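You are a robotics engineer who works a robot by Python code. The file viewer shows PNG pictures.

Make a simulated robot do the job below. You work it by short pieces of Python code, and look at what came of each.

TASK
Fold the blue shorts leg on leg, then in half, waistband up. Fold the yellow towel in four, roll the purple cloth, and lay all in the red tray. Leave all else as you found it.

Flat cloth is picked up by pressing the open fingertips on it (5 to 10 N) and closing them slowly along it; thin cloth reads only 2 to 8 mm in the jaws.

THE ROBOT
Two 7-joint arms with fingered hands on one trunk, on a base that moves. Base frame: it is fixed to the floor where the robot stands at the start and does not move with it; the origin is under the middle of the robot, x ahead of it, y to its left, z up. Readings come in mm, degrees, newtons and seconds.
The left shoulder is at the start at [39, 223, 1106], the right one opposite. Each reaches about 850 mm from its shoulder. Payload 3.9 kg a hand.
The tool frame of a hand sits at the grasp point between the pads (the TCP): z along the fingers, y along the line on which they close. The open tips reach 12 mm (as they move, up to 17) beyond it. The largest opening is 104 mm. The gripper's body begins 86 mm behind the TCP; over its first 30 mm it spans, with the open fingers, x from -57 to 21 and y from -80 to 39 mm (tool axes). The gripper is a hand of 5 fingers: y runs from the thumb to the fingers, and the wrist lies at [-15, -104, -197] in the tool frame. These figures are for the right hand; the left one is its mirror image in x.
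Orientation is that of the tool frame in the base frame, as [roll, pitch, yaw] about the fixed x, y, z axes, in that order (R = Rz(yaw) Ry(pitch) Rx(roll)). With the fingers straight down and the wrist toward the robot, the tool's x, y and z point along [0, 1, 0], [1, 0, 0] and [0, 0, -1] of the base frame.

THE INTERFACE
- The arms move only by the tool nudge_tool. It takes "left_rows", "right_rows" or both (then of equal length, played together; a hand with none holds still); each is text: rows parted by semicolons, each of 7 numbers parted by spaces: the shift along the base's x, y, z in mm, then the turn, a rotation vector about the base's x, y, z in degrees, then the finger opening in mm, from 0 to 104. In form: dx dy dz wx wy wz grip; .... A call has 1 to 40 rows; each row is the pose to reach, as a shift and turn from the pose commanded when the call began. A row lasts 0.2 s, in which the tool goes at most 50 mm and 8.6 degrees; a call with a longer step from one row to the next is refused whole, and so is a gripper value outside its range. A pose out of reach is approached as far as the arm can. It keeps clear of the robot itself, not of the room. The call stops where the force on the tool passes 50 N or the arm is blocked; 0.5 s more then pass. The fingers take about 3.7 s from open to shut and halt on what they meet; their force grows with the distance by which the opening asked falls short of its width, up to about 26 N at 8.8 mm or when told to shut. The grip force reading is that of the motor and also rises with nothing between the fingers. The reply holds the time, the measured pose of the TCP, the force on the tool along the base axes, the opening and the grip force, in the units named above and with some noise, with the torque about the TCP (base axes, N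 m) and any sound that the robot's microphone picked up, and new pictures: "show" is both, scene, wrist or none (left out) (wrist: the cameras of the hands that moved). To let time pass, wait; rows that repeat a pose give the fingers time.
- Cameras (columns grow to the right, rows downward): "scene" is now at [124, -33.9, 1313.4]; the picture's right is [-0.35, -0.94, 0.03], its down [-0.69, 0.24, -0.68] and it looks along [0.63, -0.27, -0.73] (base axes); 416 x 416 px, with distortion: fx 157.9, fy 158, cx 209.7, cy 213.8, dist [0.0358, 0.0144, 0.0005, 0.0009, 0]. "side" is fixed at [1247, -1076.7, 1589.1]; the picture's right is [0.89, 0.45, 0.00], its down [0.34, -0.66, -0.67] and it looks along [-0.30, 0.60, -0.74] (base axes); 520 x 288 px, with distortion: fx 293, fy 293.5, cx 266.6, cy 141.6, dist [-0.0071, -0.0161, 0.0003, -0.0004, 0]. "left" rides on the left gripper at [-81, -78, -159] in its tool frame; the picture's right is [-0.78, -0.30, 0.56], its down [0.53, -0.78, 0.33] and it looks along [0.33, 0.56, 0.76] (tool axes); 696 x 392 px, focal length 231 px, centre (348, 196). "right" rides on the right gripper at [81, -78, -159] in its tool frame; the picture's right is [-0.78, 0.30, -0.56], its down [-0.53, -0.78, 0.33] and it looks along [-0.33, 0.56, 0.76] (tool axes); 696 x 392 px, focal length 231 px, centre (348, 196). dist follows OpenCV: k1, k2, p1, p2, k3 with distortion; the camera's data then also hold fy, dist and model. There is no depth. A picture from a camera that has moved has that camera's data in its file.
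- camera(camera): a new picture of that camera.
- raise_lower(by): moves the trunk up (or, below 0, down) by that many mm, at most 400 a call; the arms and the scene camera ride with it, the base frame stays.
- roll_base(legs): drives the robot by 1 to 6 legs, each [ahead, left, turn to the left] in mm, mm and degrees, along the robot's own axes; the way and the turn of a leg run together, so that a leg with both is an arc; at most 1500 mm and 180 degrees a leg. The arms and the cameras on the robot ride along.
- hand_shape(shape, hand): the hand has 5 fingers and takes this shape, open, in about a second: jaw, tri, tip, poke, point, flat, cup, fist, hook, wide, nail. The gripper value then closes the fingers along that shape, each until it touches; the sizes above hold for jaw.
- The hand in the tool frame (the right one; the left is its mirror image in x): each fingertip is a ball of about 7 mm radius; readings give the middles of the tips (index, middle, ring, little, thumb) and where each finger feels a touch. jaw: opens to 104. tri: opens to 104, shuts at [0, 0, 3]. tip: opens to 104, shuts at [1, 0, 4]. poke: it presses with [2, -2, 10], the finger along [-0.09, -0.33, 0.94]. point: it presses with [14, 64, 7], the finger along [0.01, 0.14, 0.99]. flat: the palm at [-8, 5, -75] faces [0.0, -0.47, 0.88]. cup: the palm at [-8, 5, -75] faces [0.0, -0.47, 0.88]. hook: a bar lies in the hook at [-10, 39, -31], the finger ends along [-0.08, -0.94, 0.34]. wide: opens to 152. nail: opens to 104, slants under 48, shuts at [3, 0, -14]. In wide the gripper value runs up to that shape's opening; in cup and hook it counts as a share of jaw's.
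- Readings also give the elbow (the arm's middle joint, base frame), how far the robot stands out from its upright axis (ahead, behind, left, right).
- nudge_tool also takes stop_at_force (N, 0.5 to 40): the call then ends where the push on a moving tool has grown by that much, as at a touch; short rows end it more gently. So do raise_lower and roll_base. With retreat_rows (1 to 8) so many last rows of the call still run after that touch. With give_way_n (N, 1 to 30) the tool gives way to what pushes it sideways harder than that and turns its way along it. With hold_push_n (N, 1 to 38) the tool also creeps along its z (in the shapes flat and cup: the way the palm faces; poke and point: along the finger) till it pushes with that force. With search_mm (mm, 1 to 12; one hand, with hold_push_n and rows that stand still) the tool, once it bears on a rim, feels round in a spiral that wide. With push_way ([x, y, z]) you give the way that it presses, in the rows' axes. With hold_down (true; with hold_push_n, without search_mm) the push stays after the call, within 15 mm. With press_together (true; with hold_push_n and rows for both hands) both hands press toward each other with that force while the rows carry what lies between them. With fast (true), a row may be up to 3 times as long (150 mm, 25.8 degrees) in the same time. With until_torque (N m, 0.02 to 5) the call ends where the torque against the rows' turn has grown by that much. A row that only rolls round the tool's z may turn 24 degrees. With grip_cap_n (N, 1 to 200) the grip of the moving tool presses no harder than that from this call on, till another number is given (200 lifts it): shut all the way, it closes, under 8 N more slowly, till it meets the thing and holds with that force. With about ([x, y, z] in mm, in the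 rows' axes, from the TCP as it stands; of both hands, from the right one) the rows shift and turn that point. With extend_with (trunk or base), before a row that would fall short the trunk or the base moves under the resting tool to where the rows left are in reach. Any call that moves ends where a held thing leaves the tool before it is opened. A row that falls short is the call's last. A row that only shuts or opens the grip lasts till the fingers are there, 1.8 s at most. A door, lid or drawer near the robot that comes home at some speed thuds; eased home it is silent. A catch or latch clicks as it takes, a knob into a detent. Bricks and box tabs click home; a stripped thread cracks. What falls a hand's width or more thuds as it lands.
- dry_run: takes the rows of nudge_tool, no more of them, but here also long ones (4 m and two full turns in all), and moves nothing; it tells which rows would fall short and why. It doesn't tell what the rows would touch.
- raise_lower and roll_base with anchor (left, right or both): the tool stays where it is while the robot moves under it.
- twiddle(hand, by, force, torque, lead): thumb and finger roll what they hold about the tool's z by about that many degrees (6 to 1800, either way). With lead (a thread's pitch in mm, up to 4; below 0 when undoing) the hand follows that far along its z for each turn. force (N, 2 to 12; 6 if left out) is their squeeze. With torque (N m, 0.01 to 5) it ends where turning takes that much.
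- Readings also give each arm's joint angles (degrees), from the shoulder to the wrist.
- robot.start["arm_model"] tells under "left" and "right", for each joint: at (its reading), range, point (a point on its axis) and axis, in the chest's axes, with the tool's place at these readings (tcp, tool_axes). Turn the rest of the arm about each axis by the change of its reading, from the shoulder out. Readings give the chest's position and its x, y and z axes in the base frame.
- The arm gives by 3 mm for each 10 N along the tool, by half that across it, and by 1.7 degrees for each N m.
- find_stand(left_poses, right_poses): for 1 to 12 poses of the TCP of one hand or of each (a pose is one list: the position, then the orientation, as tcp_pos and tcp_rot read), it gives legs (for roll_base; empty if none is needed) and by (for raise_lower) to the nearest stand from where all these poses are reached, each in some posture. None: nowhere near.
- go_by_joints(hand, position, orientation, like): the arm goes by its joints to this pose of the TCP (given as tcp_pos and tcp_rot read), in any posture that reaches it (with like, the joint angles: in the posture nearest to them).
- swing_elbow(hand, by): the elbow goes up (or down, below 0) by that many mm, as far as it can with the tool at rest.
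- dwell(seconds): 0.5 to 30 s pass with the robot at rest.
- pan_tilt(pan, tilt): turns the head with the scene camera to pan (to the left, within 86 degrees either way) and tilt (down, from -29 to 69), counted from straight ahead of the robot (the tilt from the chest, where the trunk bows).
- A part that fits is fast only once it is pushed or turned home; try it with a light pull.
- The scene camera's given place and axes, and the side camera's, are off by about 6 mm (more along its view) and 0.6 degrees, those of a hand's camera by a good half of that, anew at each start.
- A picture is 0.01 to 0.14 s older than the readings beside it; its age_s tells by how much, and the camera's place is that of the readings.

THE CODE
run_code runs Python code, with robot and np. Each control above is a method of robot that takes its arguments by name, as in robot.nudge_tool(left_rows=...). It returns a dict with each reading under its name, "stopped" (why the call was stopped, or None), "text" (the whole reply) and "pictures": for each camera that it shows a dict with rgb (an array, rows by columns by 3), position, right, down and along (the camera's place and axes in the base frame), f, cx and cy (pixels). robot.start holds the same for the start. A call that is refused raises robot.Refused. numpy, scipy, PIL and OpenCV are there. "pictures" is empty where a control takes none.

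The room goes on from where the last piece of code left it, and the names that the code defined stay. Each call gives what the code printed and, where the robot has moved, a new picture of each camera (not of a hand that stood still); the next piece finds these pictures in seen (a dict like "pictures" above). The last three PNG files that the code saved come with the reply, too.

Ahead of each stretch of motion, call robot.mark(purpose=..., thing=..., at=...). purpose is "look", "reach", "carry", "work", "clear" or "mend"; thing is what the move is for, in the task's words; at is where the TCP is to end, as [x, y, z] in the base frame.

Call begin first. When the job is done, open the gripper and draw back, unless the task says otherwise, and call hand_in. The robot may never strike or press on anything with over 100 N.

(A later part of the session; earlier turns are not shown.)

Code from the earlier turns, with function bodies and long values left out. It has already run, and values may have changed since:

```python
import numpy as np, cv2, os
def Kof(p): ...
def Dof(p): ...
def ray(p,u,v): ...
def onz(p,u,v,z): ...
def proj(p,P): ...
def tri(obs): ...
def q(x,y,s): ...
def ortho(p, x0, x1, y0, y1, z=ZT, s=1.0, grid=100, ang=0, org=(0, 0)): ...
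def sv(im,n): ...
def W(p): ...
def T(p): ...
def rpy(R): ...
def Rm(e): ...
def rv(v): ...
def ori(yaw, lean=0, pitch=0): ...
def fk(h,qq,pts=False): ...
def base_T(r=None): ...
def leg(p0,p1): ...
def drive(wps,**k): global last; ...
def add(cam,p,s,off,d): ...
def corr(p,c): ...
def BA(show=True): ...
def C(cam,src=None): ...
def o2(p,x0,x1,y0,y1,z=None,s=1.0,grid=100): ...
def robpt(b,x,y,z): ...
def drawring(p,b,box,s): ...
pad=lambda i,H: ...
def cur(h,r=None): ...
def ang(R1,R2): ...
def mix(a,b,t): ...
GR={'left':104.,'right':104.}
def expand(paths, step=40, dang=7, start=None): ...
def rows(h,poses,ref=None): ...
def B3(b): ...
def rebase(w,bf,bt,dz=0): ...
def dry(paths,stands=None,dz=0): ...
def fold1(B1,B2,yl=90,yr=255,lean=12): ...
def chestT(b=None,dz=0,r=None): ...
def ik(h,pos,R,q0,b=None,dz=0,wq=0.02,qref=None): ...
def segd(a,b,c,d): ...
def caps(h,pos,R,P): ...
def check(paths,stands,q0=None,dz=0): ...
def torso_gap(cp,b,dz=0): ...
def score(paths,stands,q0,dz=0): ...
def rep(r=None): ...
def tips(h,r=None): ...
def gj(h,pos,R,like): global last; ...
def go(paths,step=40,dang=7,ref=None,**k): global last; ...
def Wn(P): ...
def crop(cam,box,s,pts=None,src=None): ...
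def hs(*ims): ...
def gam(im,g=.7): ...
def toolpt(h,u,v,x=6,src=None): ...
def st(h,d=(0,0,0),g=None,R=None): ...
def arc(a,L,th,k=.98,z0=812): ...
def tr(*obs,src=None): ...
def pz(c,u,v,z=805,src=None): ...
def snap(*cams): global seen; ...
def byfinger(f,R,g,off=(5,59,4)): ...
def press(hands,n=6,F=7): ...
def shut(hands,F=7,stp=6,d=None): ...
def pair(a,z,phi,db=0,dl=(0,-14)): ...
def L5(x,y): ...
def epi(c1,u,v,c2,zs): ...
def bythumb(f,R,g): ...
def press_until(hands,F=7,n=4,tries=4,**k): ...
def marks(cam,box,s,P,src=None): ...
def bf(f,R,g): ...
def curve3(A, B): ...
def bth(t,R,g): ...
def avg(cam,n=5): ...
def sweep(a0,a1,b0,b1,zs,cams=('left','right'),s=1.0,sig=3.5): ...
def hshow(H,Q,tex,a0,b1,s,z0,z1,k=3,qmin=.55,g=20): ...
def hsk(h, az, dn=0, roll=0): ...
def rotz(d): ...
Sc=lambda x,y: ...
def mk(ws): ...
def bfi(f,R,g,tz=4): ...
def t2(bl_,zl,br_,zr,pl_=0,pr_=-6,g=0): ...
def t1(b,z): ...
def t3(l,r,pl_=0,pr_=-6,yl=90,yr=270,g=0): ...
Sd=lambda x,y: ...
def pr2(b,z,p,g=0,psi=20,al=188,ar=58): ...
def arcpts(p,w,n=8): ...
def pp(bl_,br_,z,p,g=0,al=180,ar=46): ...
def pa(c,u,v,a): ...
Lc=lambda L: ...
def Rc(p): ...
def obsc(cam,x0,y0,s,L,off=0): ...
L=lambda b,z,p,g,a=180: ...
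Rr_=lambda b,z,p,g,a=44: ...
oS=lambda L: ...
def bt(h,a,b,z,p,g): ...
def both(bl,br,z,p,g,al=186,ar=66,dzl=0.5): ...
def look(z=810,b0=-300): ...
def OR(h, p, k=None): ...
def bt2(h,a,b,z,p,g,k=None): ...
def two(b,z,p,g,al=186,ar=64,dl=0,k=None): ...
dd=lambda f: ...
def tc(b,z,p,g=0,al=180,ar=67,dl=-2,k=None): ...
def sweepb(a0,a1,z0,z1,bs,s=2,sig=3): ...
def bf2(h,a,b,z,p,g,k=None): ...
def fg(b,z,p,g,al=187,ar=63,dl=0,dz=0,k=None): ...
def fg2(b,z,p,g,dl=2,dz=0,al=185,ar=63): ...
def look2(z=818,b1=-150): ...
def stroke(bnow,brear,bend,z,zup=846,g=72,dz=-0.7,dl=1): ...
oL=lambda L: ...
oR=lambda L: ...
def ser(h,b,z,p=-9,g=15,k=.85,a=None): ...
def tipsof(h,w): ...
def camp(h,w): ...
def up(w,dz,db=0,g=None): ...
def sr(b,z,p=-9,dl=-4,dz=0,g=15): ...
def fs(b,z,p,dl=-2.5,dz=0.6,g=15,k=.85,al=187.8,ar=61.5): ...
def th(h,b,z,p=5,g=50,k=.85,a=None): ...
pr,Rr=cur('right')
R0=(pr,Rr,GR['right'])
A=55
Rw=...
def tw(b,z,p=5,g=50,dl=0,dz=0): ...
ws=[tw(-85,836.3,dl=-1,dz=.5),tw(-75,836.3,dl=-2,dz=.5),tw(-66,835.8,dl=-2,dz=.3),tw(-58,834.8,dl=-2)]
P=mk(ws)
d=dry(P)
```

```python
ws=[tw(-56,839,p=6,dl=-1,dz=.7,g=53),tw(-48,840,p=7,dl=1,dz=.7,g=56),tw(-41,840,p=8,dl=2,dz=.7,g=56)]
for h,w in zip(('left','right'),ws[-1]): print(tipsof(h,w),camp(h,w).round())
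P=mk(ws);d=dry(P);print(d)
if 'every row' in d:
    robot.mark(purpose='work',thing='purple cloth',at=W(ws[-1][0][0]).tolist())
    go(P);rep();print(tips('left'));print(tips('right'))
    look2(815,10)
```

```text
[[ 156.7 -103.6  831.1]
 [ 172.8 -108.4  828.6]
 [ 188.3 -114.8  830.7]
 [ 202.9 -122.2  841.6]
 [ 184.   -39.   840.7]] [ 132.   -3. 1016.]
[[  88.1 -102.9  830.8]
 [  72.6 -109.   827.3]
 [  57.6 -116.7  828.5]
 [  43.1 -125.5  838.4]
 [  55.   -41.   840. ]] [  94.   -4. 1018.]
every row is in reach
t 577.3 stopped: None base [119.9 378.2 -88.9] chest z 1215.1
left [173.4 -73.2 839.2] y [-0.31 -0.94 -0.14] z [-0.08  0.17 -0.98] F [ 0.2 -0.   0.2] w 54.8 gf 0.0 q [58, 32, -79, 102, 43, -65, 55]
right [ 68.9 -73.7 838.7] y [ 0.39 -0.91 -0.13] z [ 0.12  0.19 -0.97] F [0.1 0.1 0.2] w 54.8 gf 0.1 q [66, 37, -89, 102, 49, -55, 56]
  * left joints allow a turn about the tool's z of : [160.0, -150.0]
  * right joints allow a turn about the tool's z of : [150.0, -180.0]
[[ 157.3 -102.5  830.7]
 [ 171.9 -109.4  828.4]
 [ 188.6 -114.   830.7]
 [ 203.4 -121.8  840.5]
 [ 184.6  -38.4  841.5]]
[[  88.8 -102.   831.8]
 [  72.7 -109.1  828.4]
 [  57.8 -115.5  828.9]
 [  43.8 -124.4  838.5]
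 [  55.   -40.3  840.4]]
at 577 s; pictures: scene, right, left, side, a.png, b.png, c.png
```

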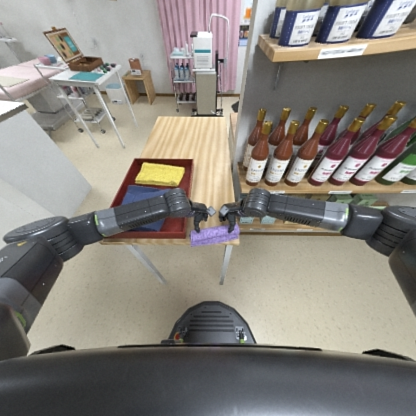

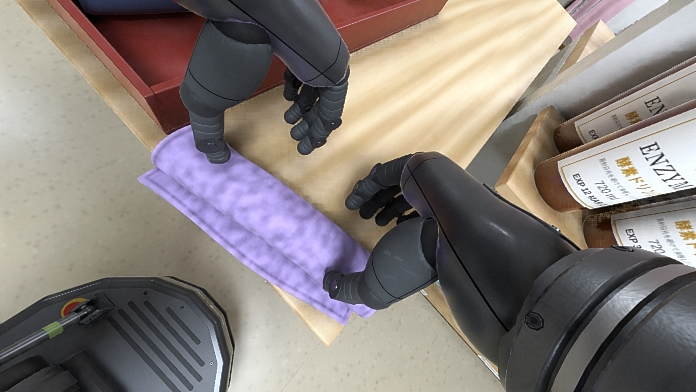

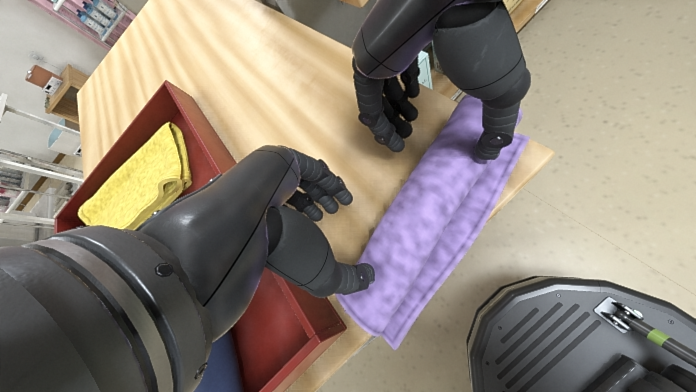

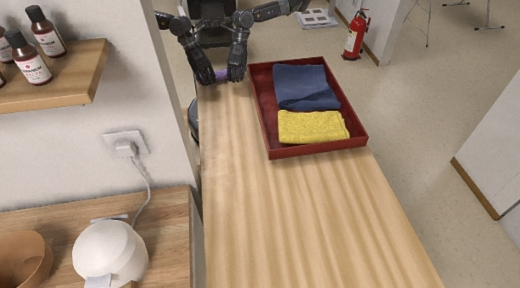

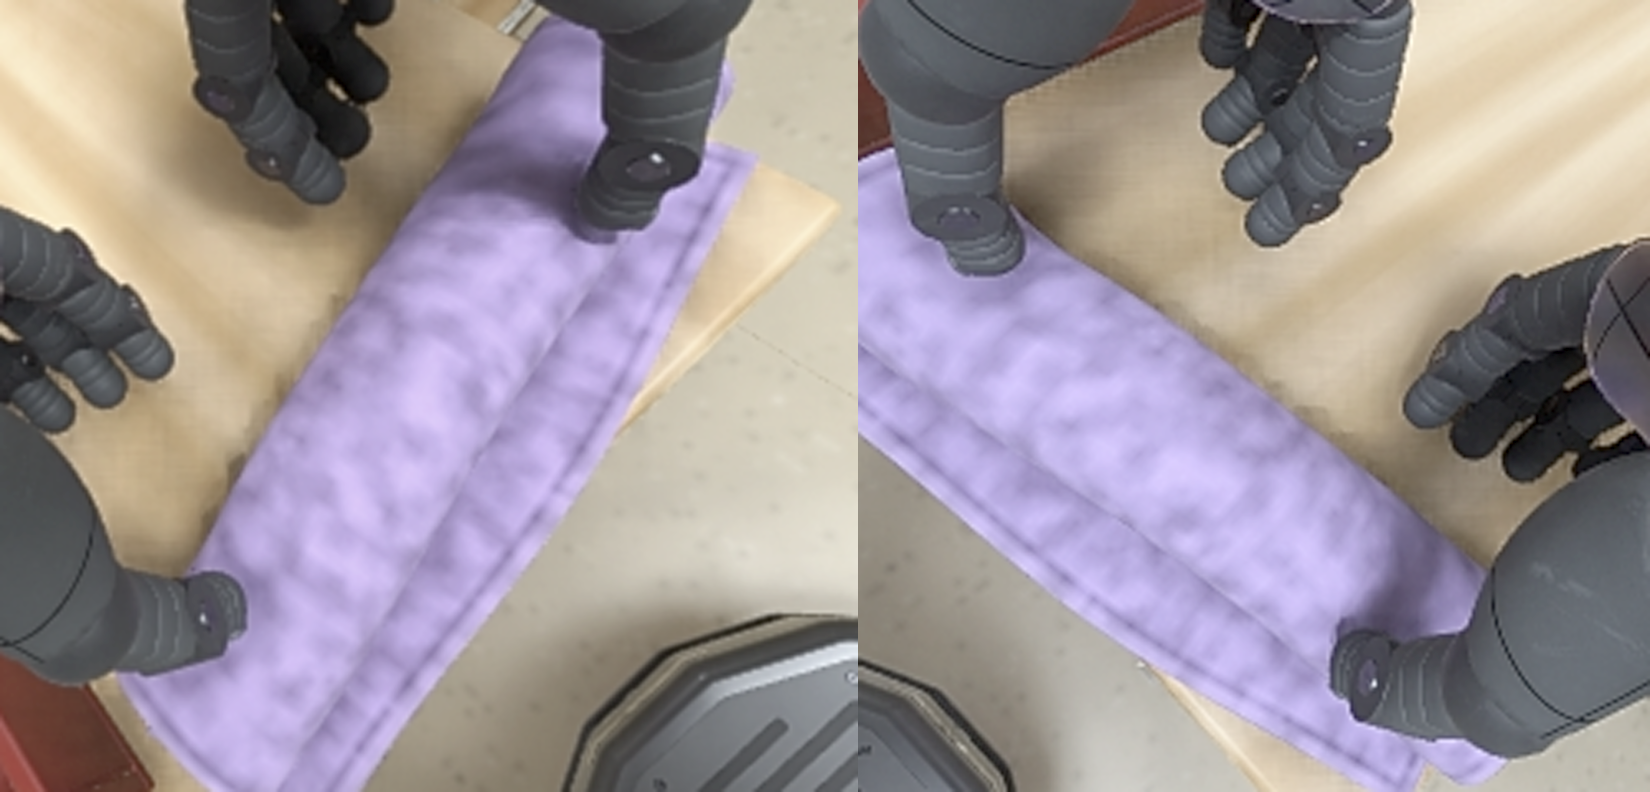

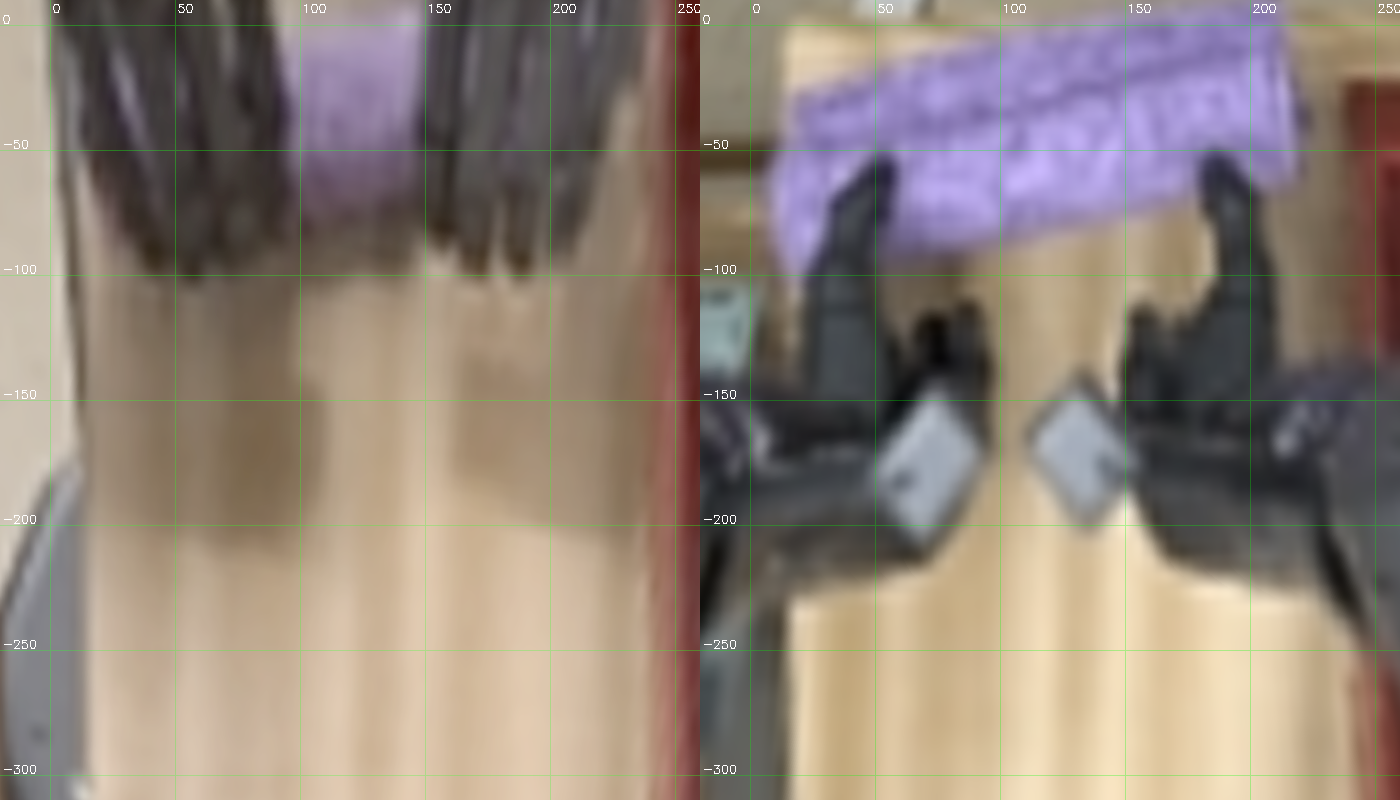

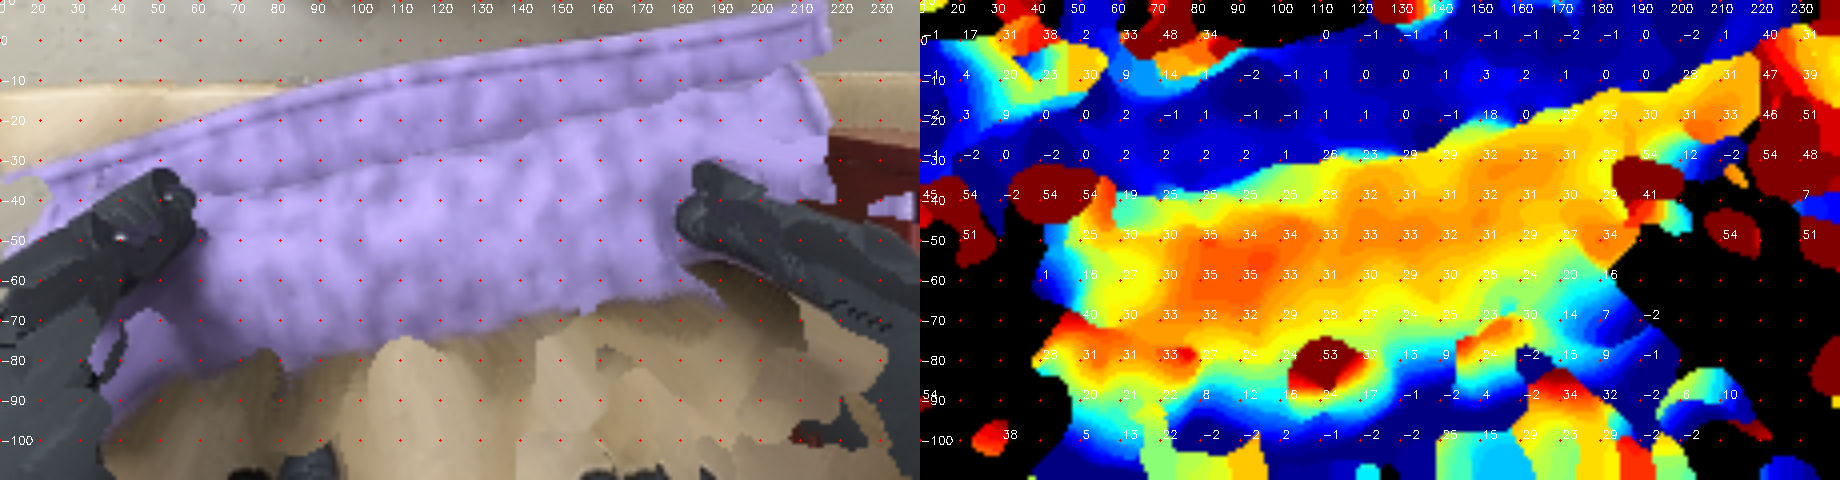

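```python
Rg=OR('right',10,.95)
def RG(a,b,z,g,R=Rg): return (np.array([a,b,z],float),R,g)
Rw=[RG(66,-65,836,60),RG(65,-63,828,62),RG(65,-63,822,60)]
Rc_=[RG(65,-63,822,g) for g in (54,48,42,36,31,31)]
for w in (Rw[0],Rw[-1],Rc_[-1]): print(tipsof('right',w).tolist(),camp('right',w).round())
P={'right':Rw+Rc_}
d=dry(P);print(d)
if 'every row' in d:
    robot.mark(purpose='reach',thing='purple cloth',at=W(Rw[-1][0]).tolist())
    go(P);rep();print(tips('left'));print(tips('right'))
    look2(815,10)
```

```text
[[86.0, -95.7, 827.2], [70.4, -101.5, 823.4], [55.3, -109.0, 824.1], [40.7, -118.0, 833.6], [52.2, -30.1, 839.3]] [  92.   -3. 1019.]
[[85.0, -93.7, 813.2], [69.4, -99.5, 809.4], [54.3, -107.0, 810.1], [39.7, -116.0, 819.6], [51.2, -28.1, 825.3]] [ 9.100e+01 -1.000e+00  1.005e+03]
[[79.5, -80.5, 815.7], [63.9, -86.3, 811.8], [48.8, -93.8, 812.6], [34.2, -102.8, 822.1], [56.7, -41.3, 822.8]] [ 9.100e+01 -1.000e+00  1.005e+03]
every row is in reach
t 580.8 stopped: None base [119.9 378.2 -88.9] chest z 1215.1
left [173.3 -73.3 839.3] y [-0.31 -0.94 -0.14] z [-0.07  0.17 -0.98] F [0.2 0.1 0.2] w 54.8 gf 0.0 q [58, 32, -79, 102, 43, -65, 55]
right [ 64.8 -62.7 821.7] y [ 0.38 -0.91 -0.18] z [ 0.11  0.24 -0.97] F [0.2 0.1 0.9] w 26.6 gf 1.5 q [64, 37, -89, 101, 51, -54, 56]
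  * left_mean force : [0.19, 0.17, 0.18]
  * right_mean force : [-0.07, 0.4, 0.5]
  * right joints allow a turn about the tool's z of : [150.0, -150.0]
[[ 157.2 -102.5  830.7]
 [ 171.9 -109.5  828.6]
 [ 188.6 -114.1  830.9]
 [ 203.4 -121.9  840.6]
 [ 184.5  -38.5  841.6]]
[[ 76.8 -76.2 816.9]
 [ 63.8 -87.1 811.6]
 [ 46.1 -87.8 813.2]
 [ 31.4 -97.4 822.2]
 [ 58.3 -47.3 822.7]]
at 581 s; pictures: scene, right, side, a.png, b.png, c.png
```

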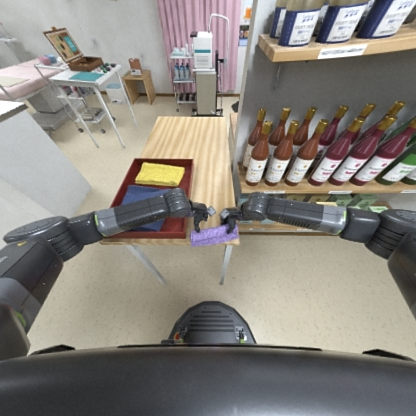

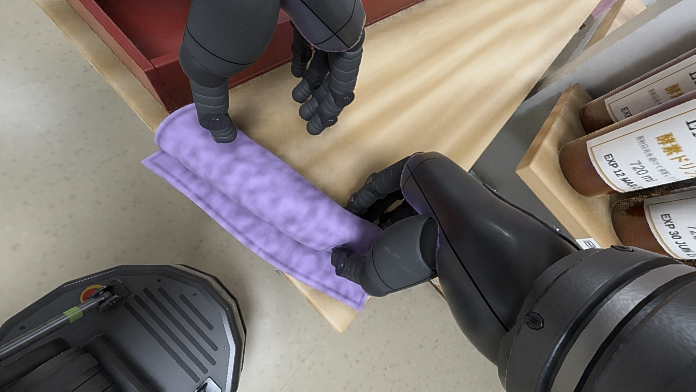

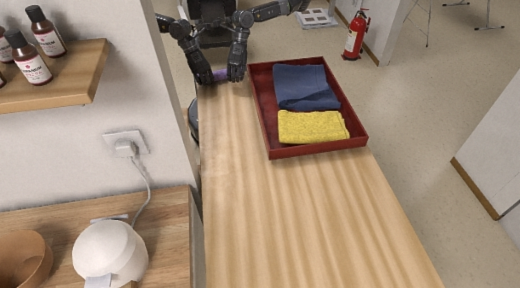

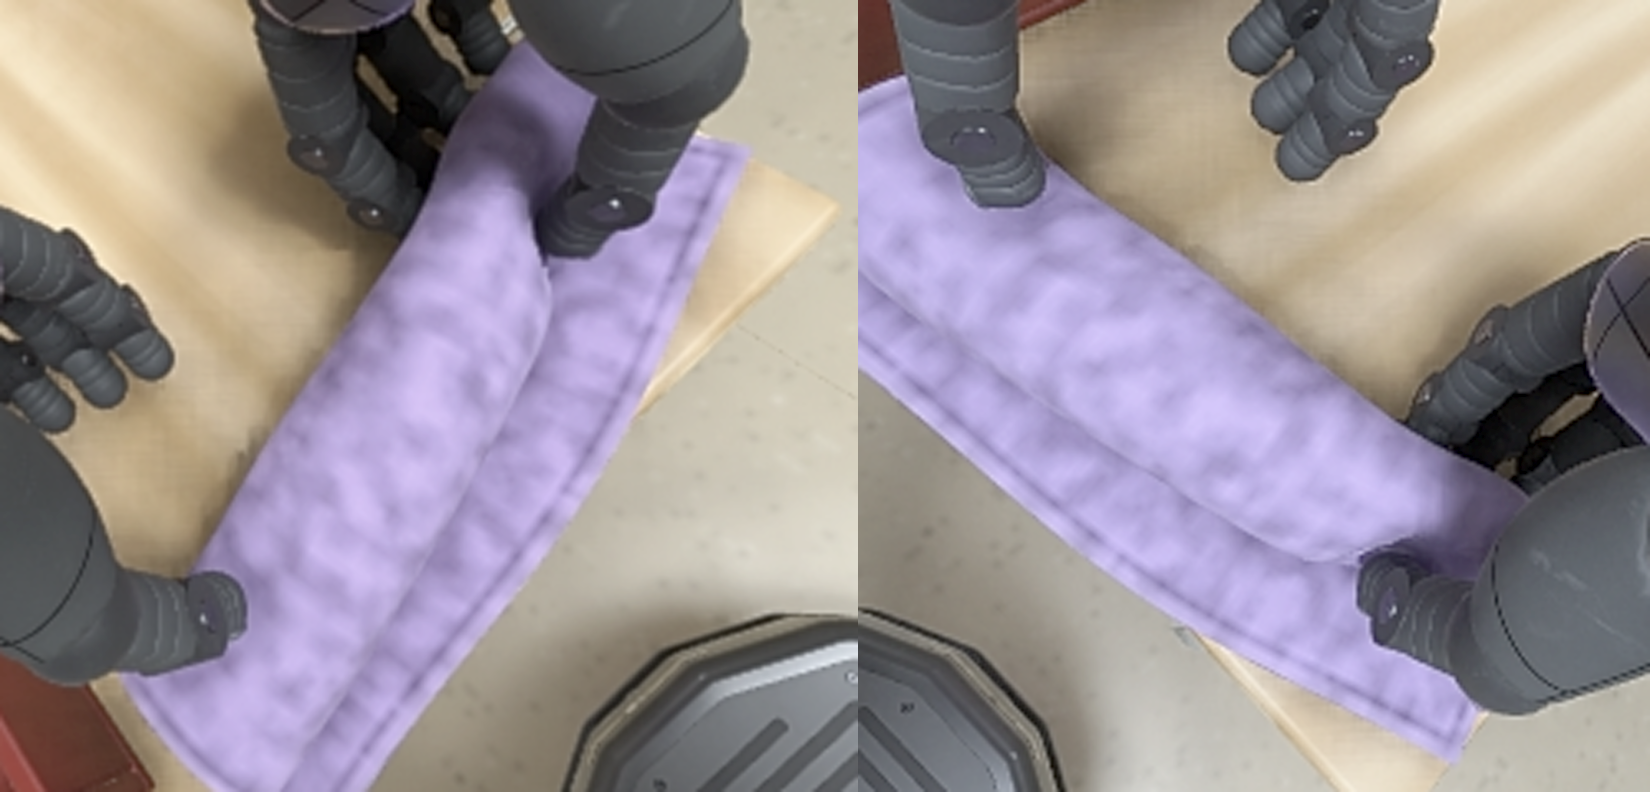

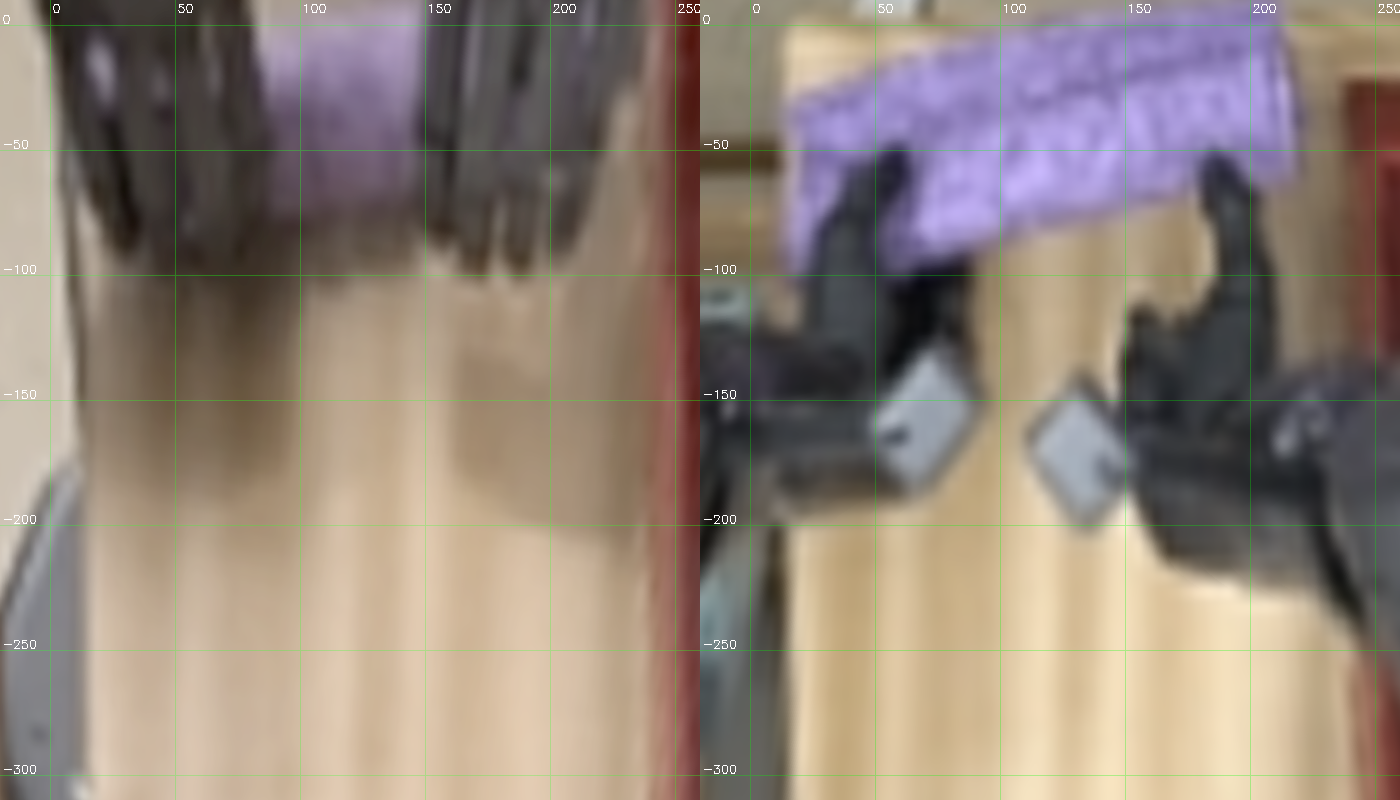

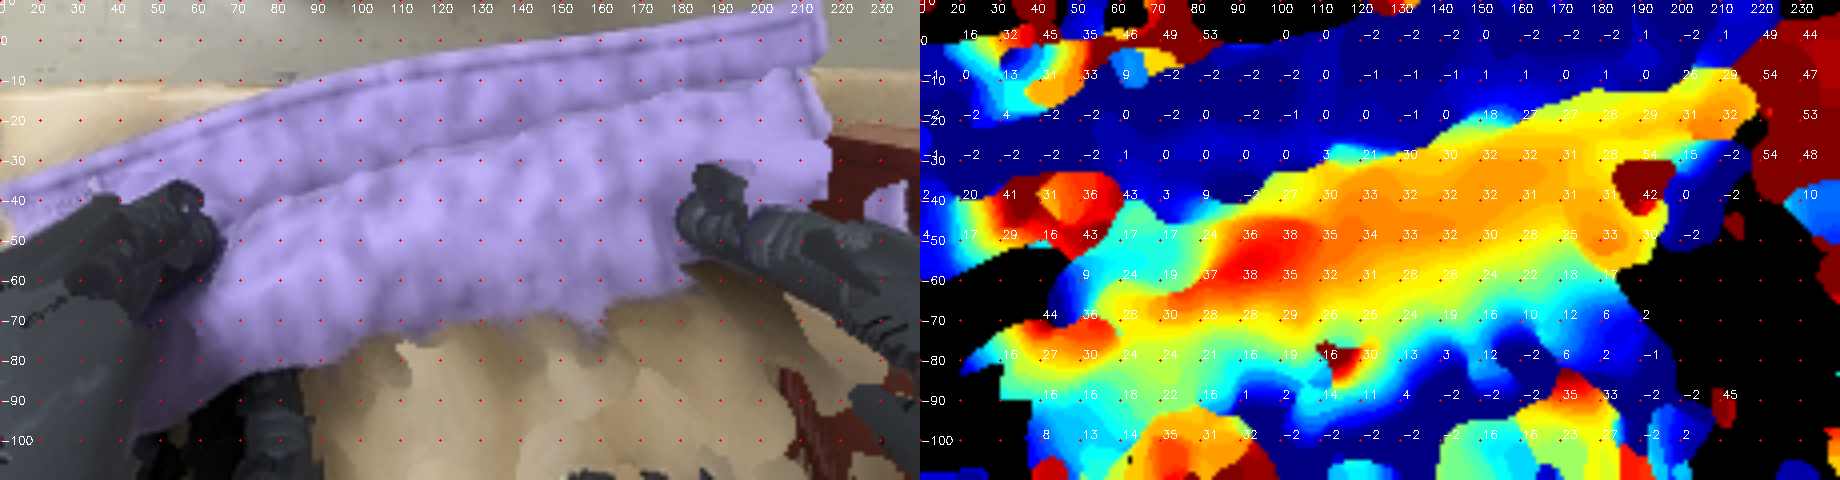

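```python
Lg=ori(262,-9,9)
def LG(a,b,z,g,R=Lg): return (np.array([a,b,z],float),R,g)
pl,Rl=cur('left');L0=(pl,Rl,GR['left'])
Lw=[up(L0,10,0,60),LG(176,-58,850,65,ori(258,-8,8)),LG(177,-43,843,66),LG(177,-40,831,66),LG(177,-39.5,822,62)]
Lc=[LG(177,-39.5,822,g) for g in (56,50,43,37,31,31)]
for w in Lw+[Lc[-1]]: print(tipsof('left',w).tolist(),camp('left',w).round())
P={'left':Lw+Lc}
d=dry(P);print(d)
```

```text
[[155.9, -105.7, 841.1], [172.0, -110.6, 838.6], [187.5, -117.0, 840.7], [202.0, -124.5, 851.5], [184.7, -37.4, 851.4]] [ 132.   -3. 1026.]
[[160.9, -94.2, 841.7], [177.3, -97.7, 838.8], [193.3, -102.7, 840.6], [208.7, -108.8, 851.2], [184.7, -18.9, 852.4]] [ 132.    8. 1028.]
[[164.2, -80.5, 834.1], [180.7, -82.7, 830.9], [197.1, -86.7, 832.4], [213.0, -92.0, 842.6], [183.1, -3.0, 846.1]] [ 131.   16. 1023.]
[[164.2, -77.5, 822.1], [180.7, -79.7, 818.9], [197.1, -83.7, 820.4], [213.0, -89.0, 830.6], [183.1, 0.0, 834.1]] [ 131.   19. 1011.]
[[164.5, -75.0, 813.4], [181.1, -77.3, 810.2], [197.4, -81.3, 811.7], [213.3, -86.6, 821.9], [182.8, -1.4, 824.8]] [ 131.   20. 1002.]
[[167.0, -59.9, 815.8], [183.6, -62.2, 812.6], [199.9, -66.2, 814.1], [215.8, -71.4, 824.3], [180.3, -16.5, 822.4]] [ 131.   20. 1002.]
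every row is in reach
at 581 s; pictures: scene, side
```

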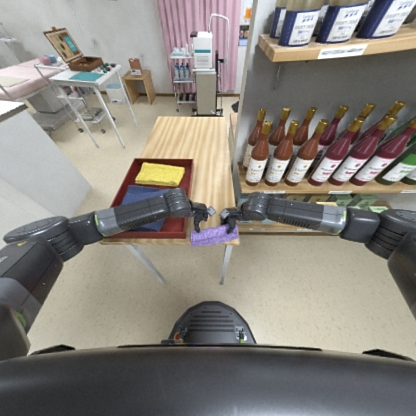

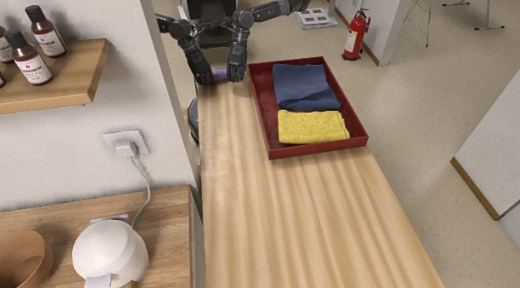

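```python
robot.mark(purpose='reach',thing='purple cloth',at=W(Lw[-1][0]).tolist())
go(P);rep();print(tips('left'));print(tips('right'))
look2(815,10)
```

```text
t 585.1 stopped: None base [119.9 378.2 -88.9] chest z 1214.8
left [177.3 -39.1 821.8] y [-0.16 -0.98 -0.15] z [-0.13  0.17 -0.98] F [0.3 0.  0.6] w 24.8 gf 1.2 q [53, 34, -79, 108, 35, -69, 69]
right [ 64.8 -62.7 821.5] y [ 0.38 -0.91 -0.18] z [ 0.11  0.24 -0.96] F [0.1 0.2 0.8] w 24.1 gf 1.2 q [64, 37, -89, 101, 51, -54, 56]
  * left_mean force : [0.09, 0.42, 0.31]
  * right_mean force : [0.01, 0.21, 0.78]
  * left joints allow a turn about the tool's z of : [210.0, -120.0]
[[168.  -56.3 815.6]
 [184.8 -60.1 814.6]
 [202.  -58.2 813.4]
 [218.1 -64.  824.1]
 [179.6 -21.7 821.6]]
[[ 78.  -77.1 815. ]
 [ 63.7 -86.  811.2]
 [ 45.9 -85.6 812.6]
 [ 30.5 -95.4 822. ]
 [ 59.  -46.  823. ]]
at 585 s; pictures: scene, left, side, a.png, b.png, c.png
```

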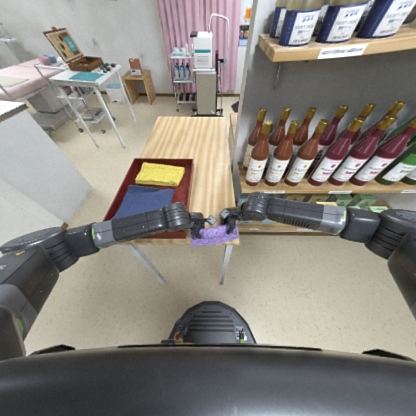

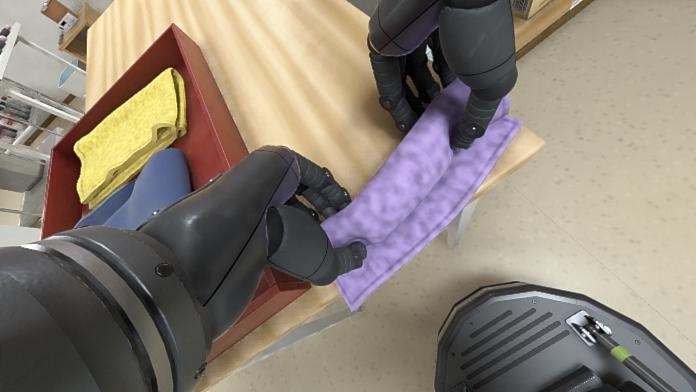

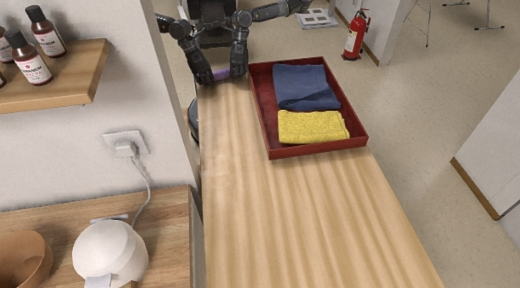

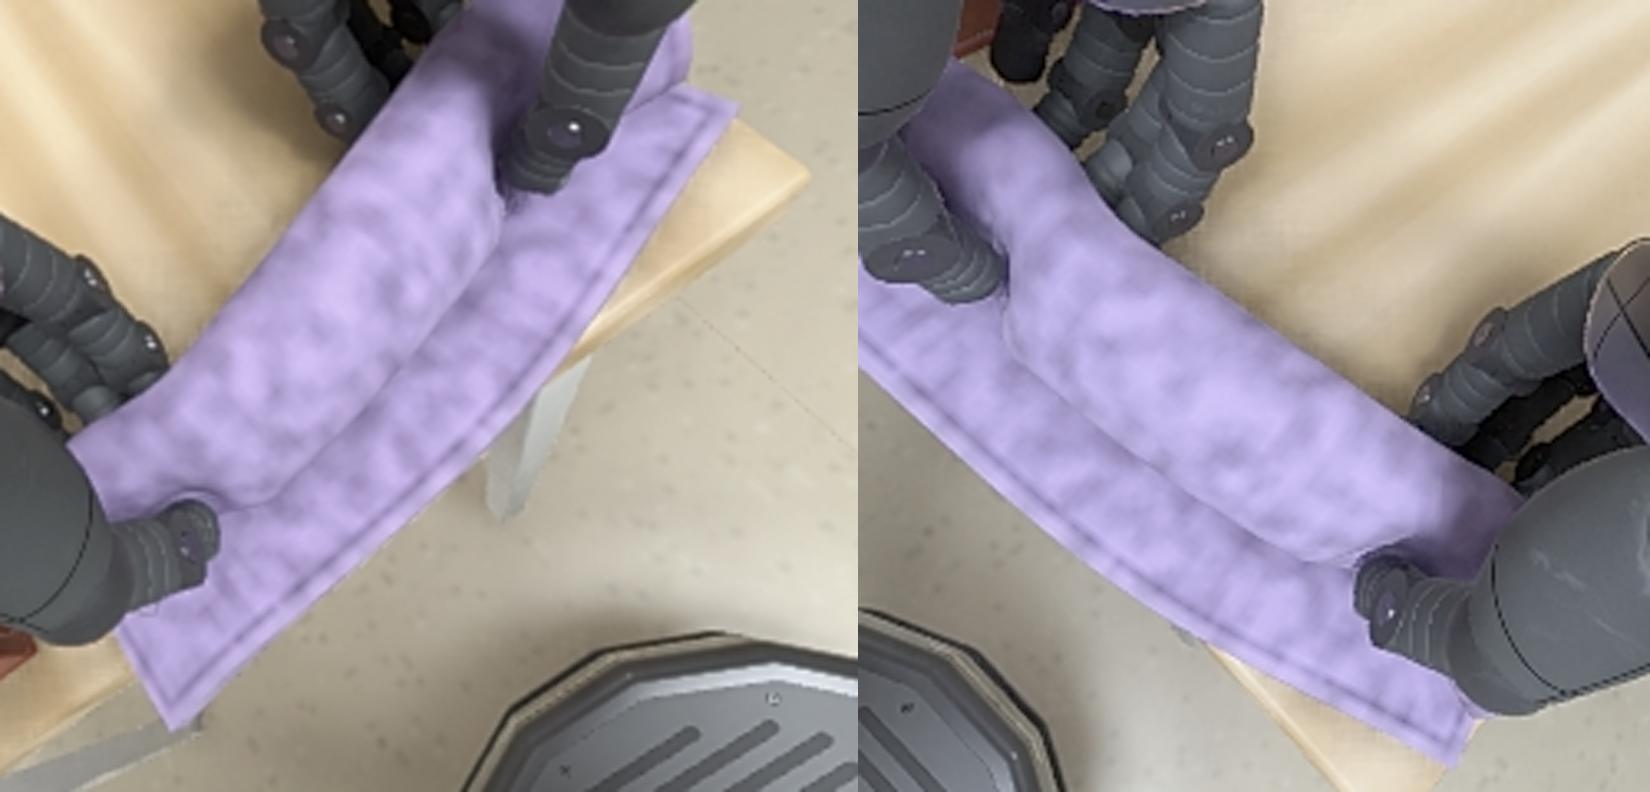

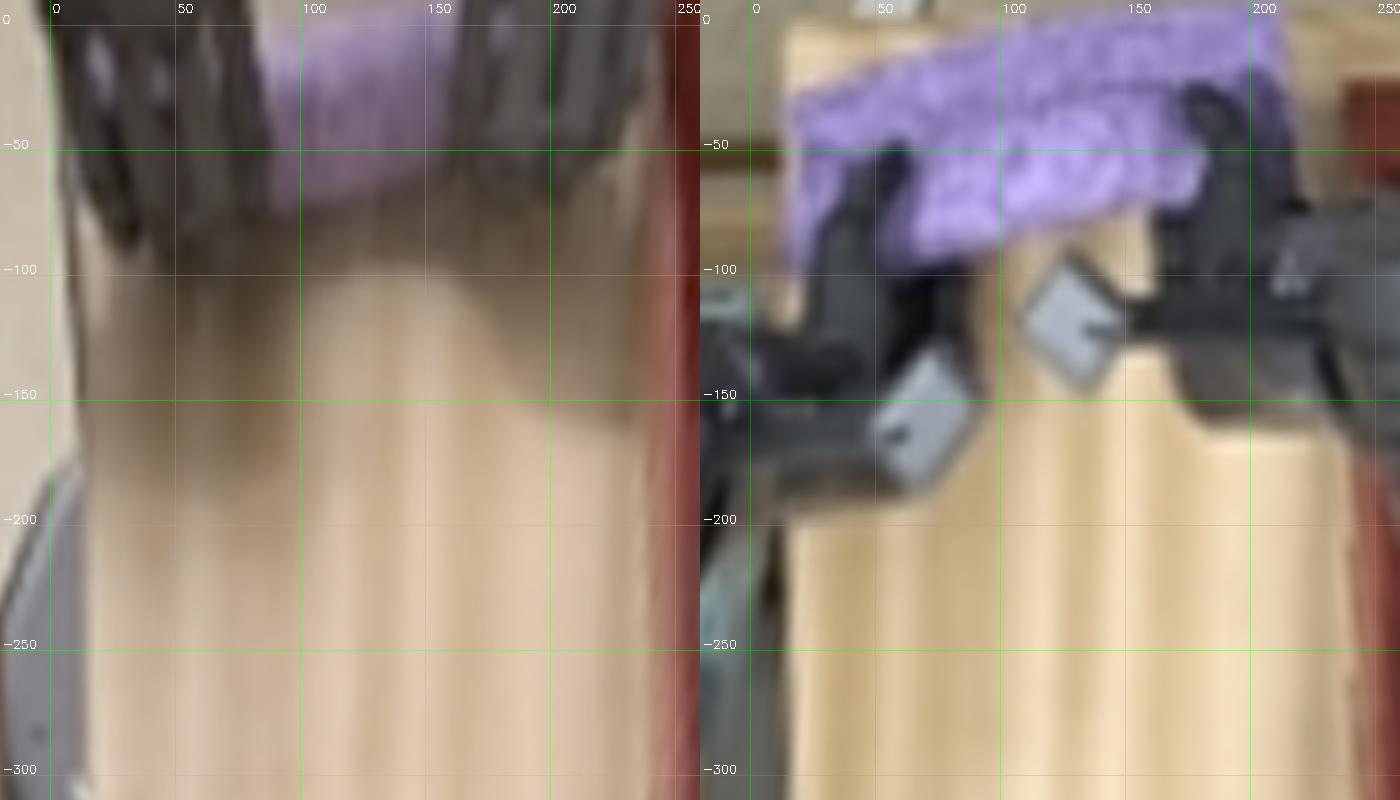

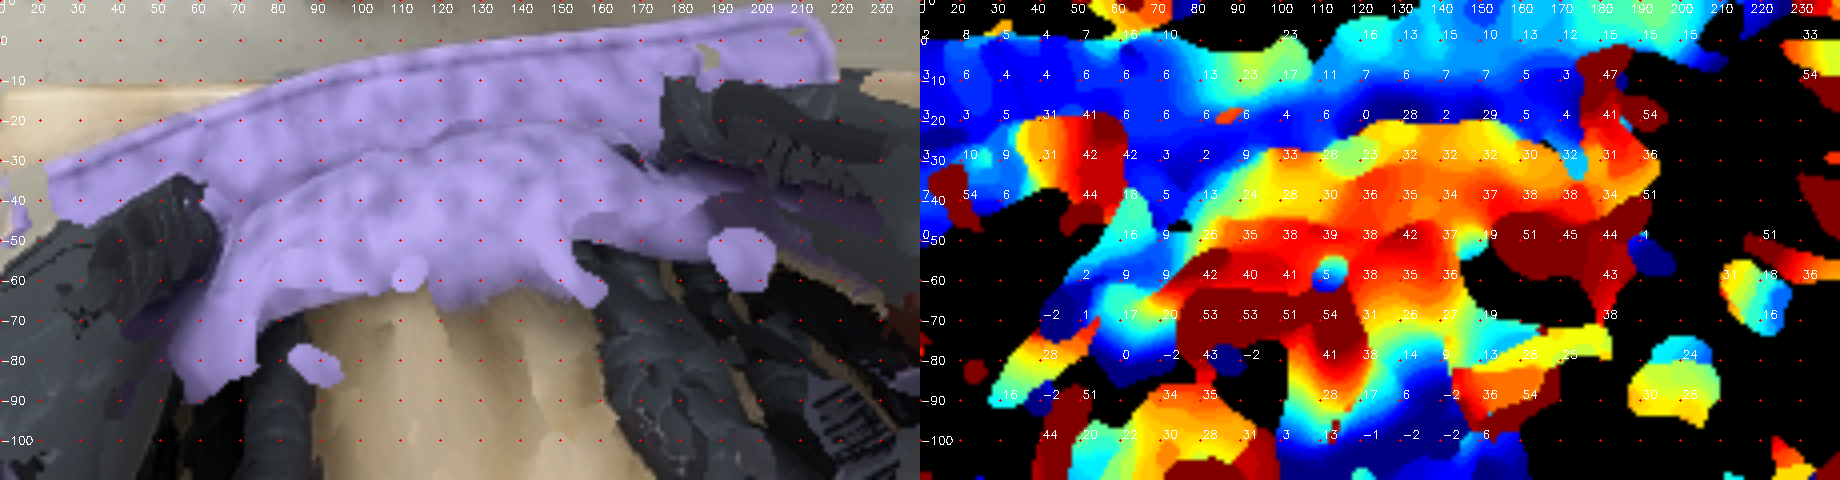

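```python
from scipy.spatial.transform import Rotation as Rot
pl,Rl=cur('left');pr,Rr=cur('right')
cR=np.array([61,-65,817.5]);cL=np.array([181,-41,818.]);c0=(cR+cL)/2;u=(cL-cR)*[1,1,0];u/=np.linalg.norm(u)
def rigid(th_,psi,c):
    Q=(Rot.from_rotvec([0,0,np.radians(psi)])*Rot.from_rotvec(-np.radians(th_)*u)).as_matrix()
    return ((np.array(c)+Q@(pl-c0),Q@Rl,GR['left']),(np.array(c)+Q@(pr-c0),Q@Rr,GR['right']))
N=9;ws=[]
for i in range(1,N+1):
    s=i/N;t_=52*s
    ws.append(rigid(t_,-5*s,[c0[0]-4*s,c0[1]-42*s,818+1+11*s]))
for w in (ws[2],ws[5],ws[-1]):
    for h,x in zip(('left','right'),w): print(h,x[0].round(1),tipsof(h,(x[0],x[1],25))[[1,3,4]].tolist(),camp(h,x).round())
P=mk(ws);print(dry(P))
# hand-box points of the left hand against the tray corner
box=np.array([[x,y,z] for x in(57,) for y,z in [(20,-20),(30,-50),(-10,-60),(30,-86),(-30,-100),(-50,-129)]]+[[20,-80,-86],[20,-80,-116],[12,-45,-35]])
for w in (ws[5],ws[-1]): print((box@w[0][1].T+w[0][0]).round().tolist())
for yaw in (180,190,200):
  for p in (-25,-35,-45):
    w=(np.array([285,-170,832.]),ori(yaw,0,p),31)
    print(yaw,p,dry({'left':[(np.array([200,-100,900.]),ori(240,0,-10),31),(np.array([340,-170,880.]),ori(yaw,0,p),31),w],'right':[(np.array([0,0,950.]),OR('right',-30),40)]*3}).replace('\n',' | ')[:400])
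```

```text
left [176.2 -53.7 825.8] [[182.9, -75.3, 823.5], [214.3, -81.3, 839.2], [179.7, -34.6, 820.0]] [124.  57. 977.]
right [ 63.1 -74.  825.8] [[60.6, -96.4, 822.3], [29.9, -108.7, 835.4], [56.5, -55.6, 820.3]] [ 83.  38. 984.]
left [175.1 -68.6 828.2] [[181.2, -90.1, 832.7], [211.6, -91.8, 851.1], [179.5, -52.1, 817.3]] [120.  83. 938.]
right [ 61.5 -85.5 828.5] [[58.4, -107.9, 831.7], [26.7, -115.1, 846.2], [55.8, -69.5, 817.6]] [ 79.  67. 948.]
left [174.  -83.9 830.5] [[179.3, -103.2, 841.4], [209.0, -100.2, 860.7], [179.4, -71.5, 815.4]] [121.  94. 888.]
right [ 60.  -97.4 831.1] [[56.0, -117.7, 840.6], [23.7, -119.6, 855.3], [55.2, -85.2, 815.7]] [ 78.  84. 901.]
every row is in reach
[[227.0, -91.0, 858.0], [226.0, -88.0, 889.0], [235.0, -48.0, 882.0], [227.0, -73.0, 922.0], [241.0, -14.0, 911.0], [247.0, 15.0, 929.0], [216.0, 33.0, 876.0], [217.0, 45.0, 903.0], [198.0, -17.0, 843.0]]
[[224.0, -98.0, 867.0], [222.0, -85.0, 896.0], [233.0, -50.0, 879.0], [223.0, -62.0, 924.0], [239.0, -9.0, 896.0], [245.0, 24.0, 905.0], [217.0, 26.0, 848.0], [218.0, 46.0, 871.0], [199.0, -31.0, 830.0]]
180 -25 every row is in reach
180 -35 left hand would fall short: row 3 (row 3: joint 4 at its end (1 is at the shoulder); short by 25.0 mm and 0.0 degrees; the last pose is in reach with the trunk moved by -100.0 mm; with extend_with the robot looks for a place from which the rows are in reach)
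180 -45 left hand would fall short: row 2, 3 (row 2: the arm is stretched; short by 9.0 mm and 4.0 degrees; the last pose is in reach with the trunk moved by -150.0 mm; with extend_with the robot looks for a place from which the rows are in reach)
190 -25 every row is in reach
190 -35 every row is in reach
190 -45 every row is in reach
200 -25 every row is in reach
200 -35 every row is in reach
200 -45 every row is in reach
at 585 s; pictures: scene, side
```

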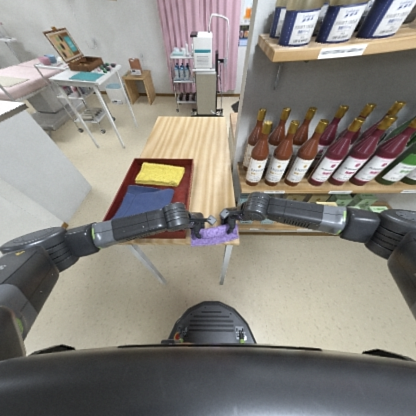

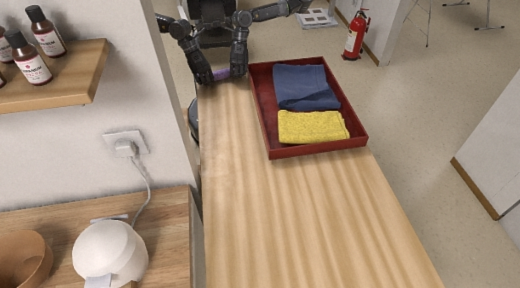

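```python
robot.mark(purpose='work',thing='purple cloth',at=W(ws[-1][0][0]).tolist())
go(P);rep();print(tips('left'));print(tips('right'))
look2(815,-20)
```

```text
t 587.5 stopped: None base [119.9 378.2 -88.9] chest z 1215.4
left [174.1 -83.8 830.3] y [-0.28 -0.72  0.63] z [-0.02 -0.65 -0.76] F [0.3 0.4 0.2] w 23.3 gf 0.1 q [40, 33, -90, 107, -40, -66, 88]
right [ 59.9 -97.3 831.1] y [ 0.27 -0.71  0.65] z [ 0.23 -0.61 -0.76] F [-0.5  0.7  0. ] w 24.1 gf 1.0 q [32, 40, -77, 106, -44, -46, 94]
  * left joints allow a turn about the tool's z of : [100.0, -120.0]
  * right joints allow a turn about the tool's z of : [130.0, -300.0]
[[ 163.6  -97.8  837.8]
 [ 179.9 -102.9  840.8]
 [ 197.  -101.4  843.2]
 [ 211.5  -96.5  856.5]
 [ 179.7  -71.9  815.1]]
[[  71.5 -111.5  840.3]
 [  56.7 -119.9  842.6]
 [  39.  -118.4  840.4]
 [  21.7 -116.9  851.2]
 [  56.9  -86.1  817.6]]
at 588 s; pictures: scene, right, left, side, a.png, b.png, c.png
```

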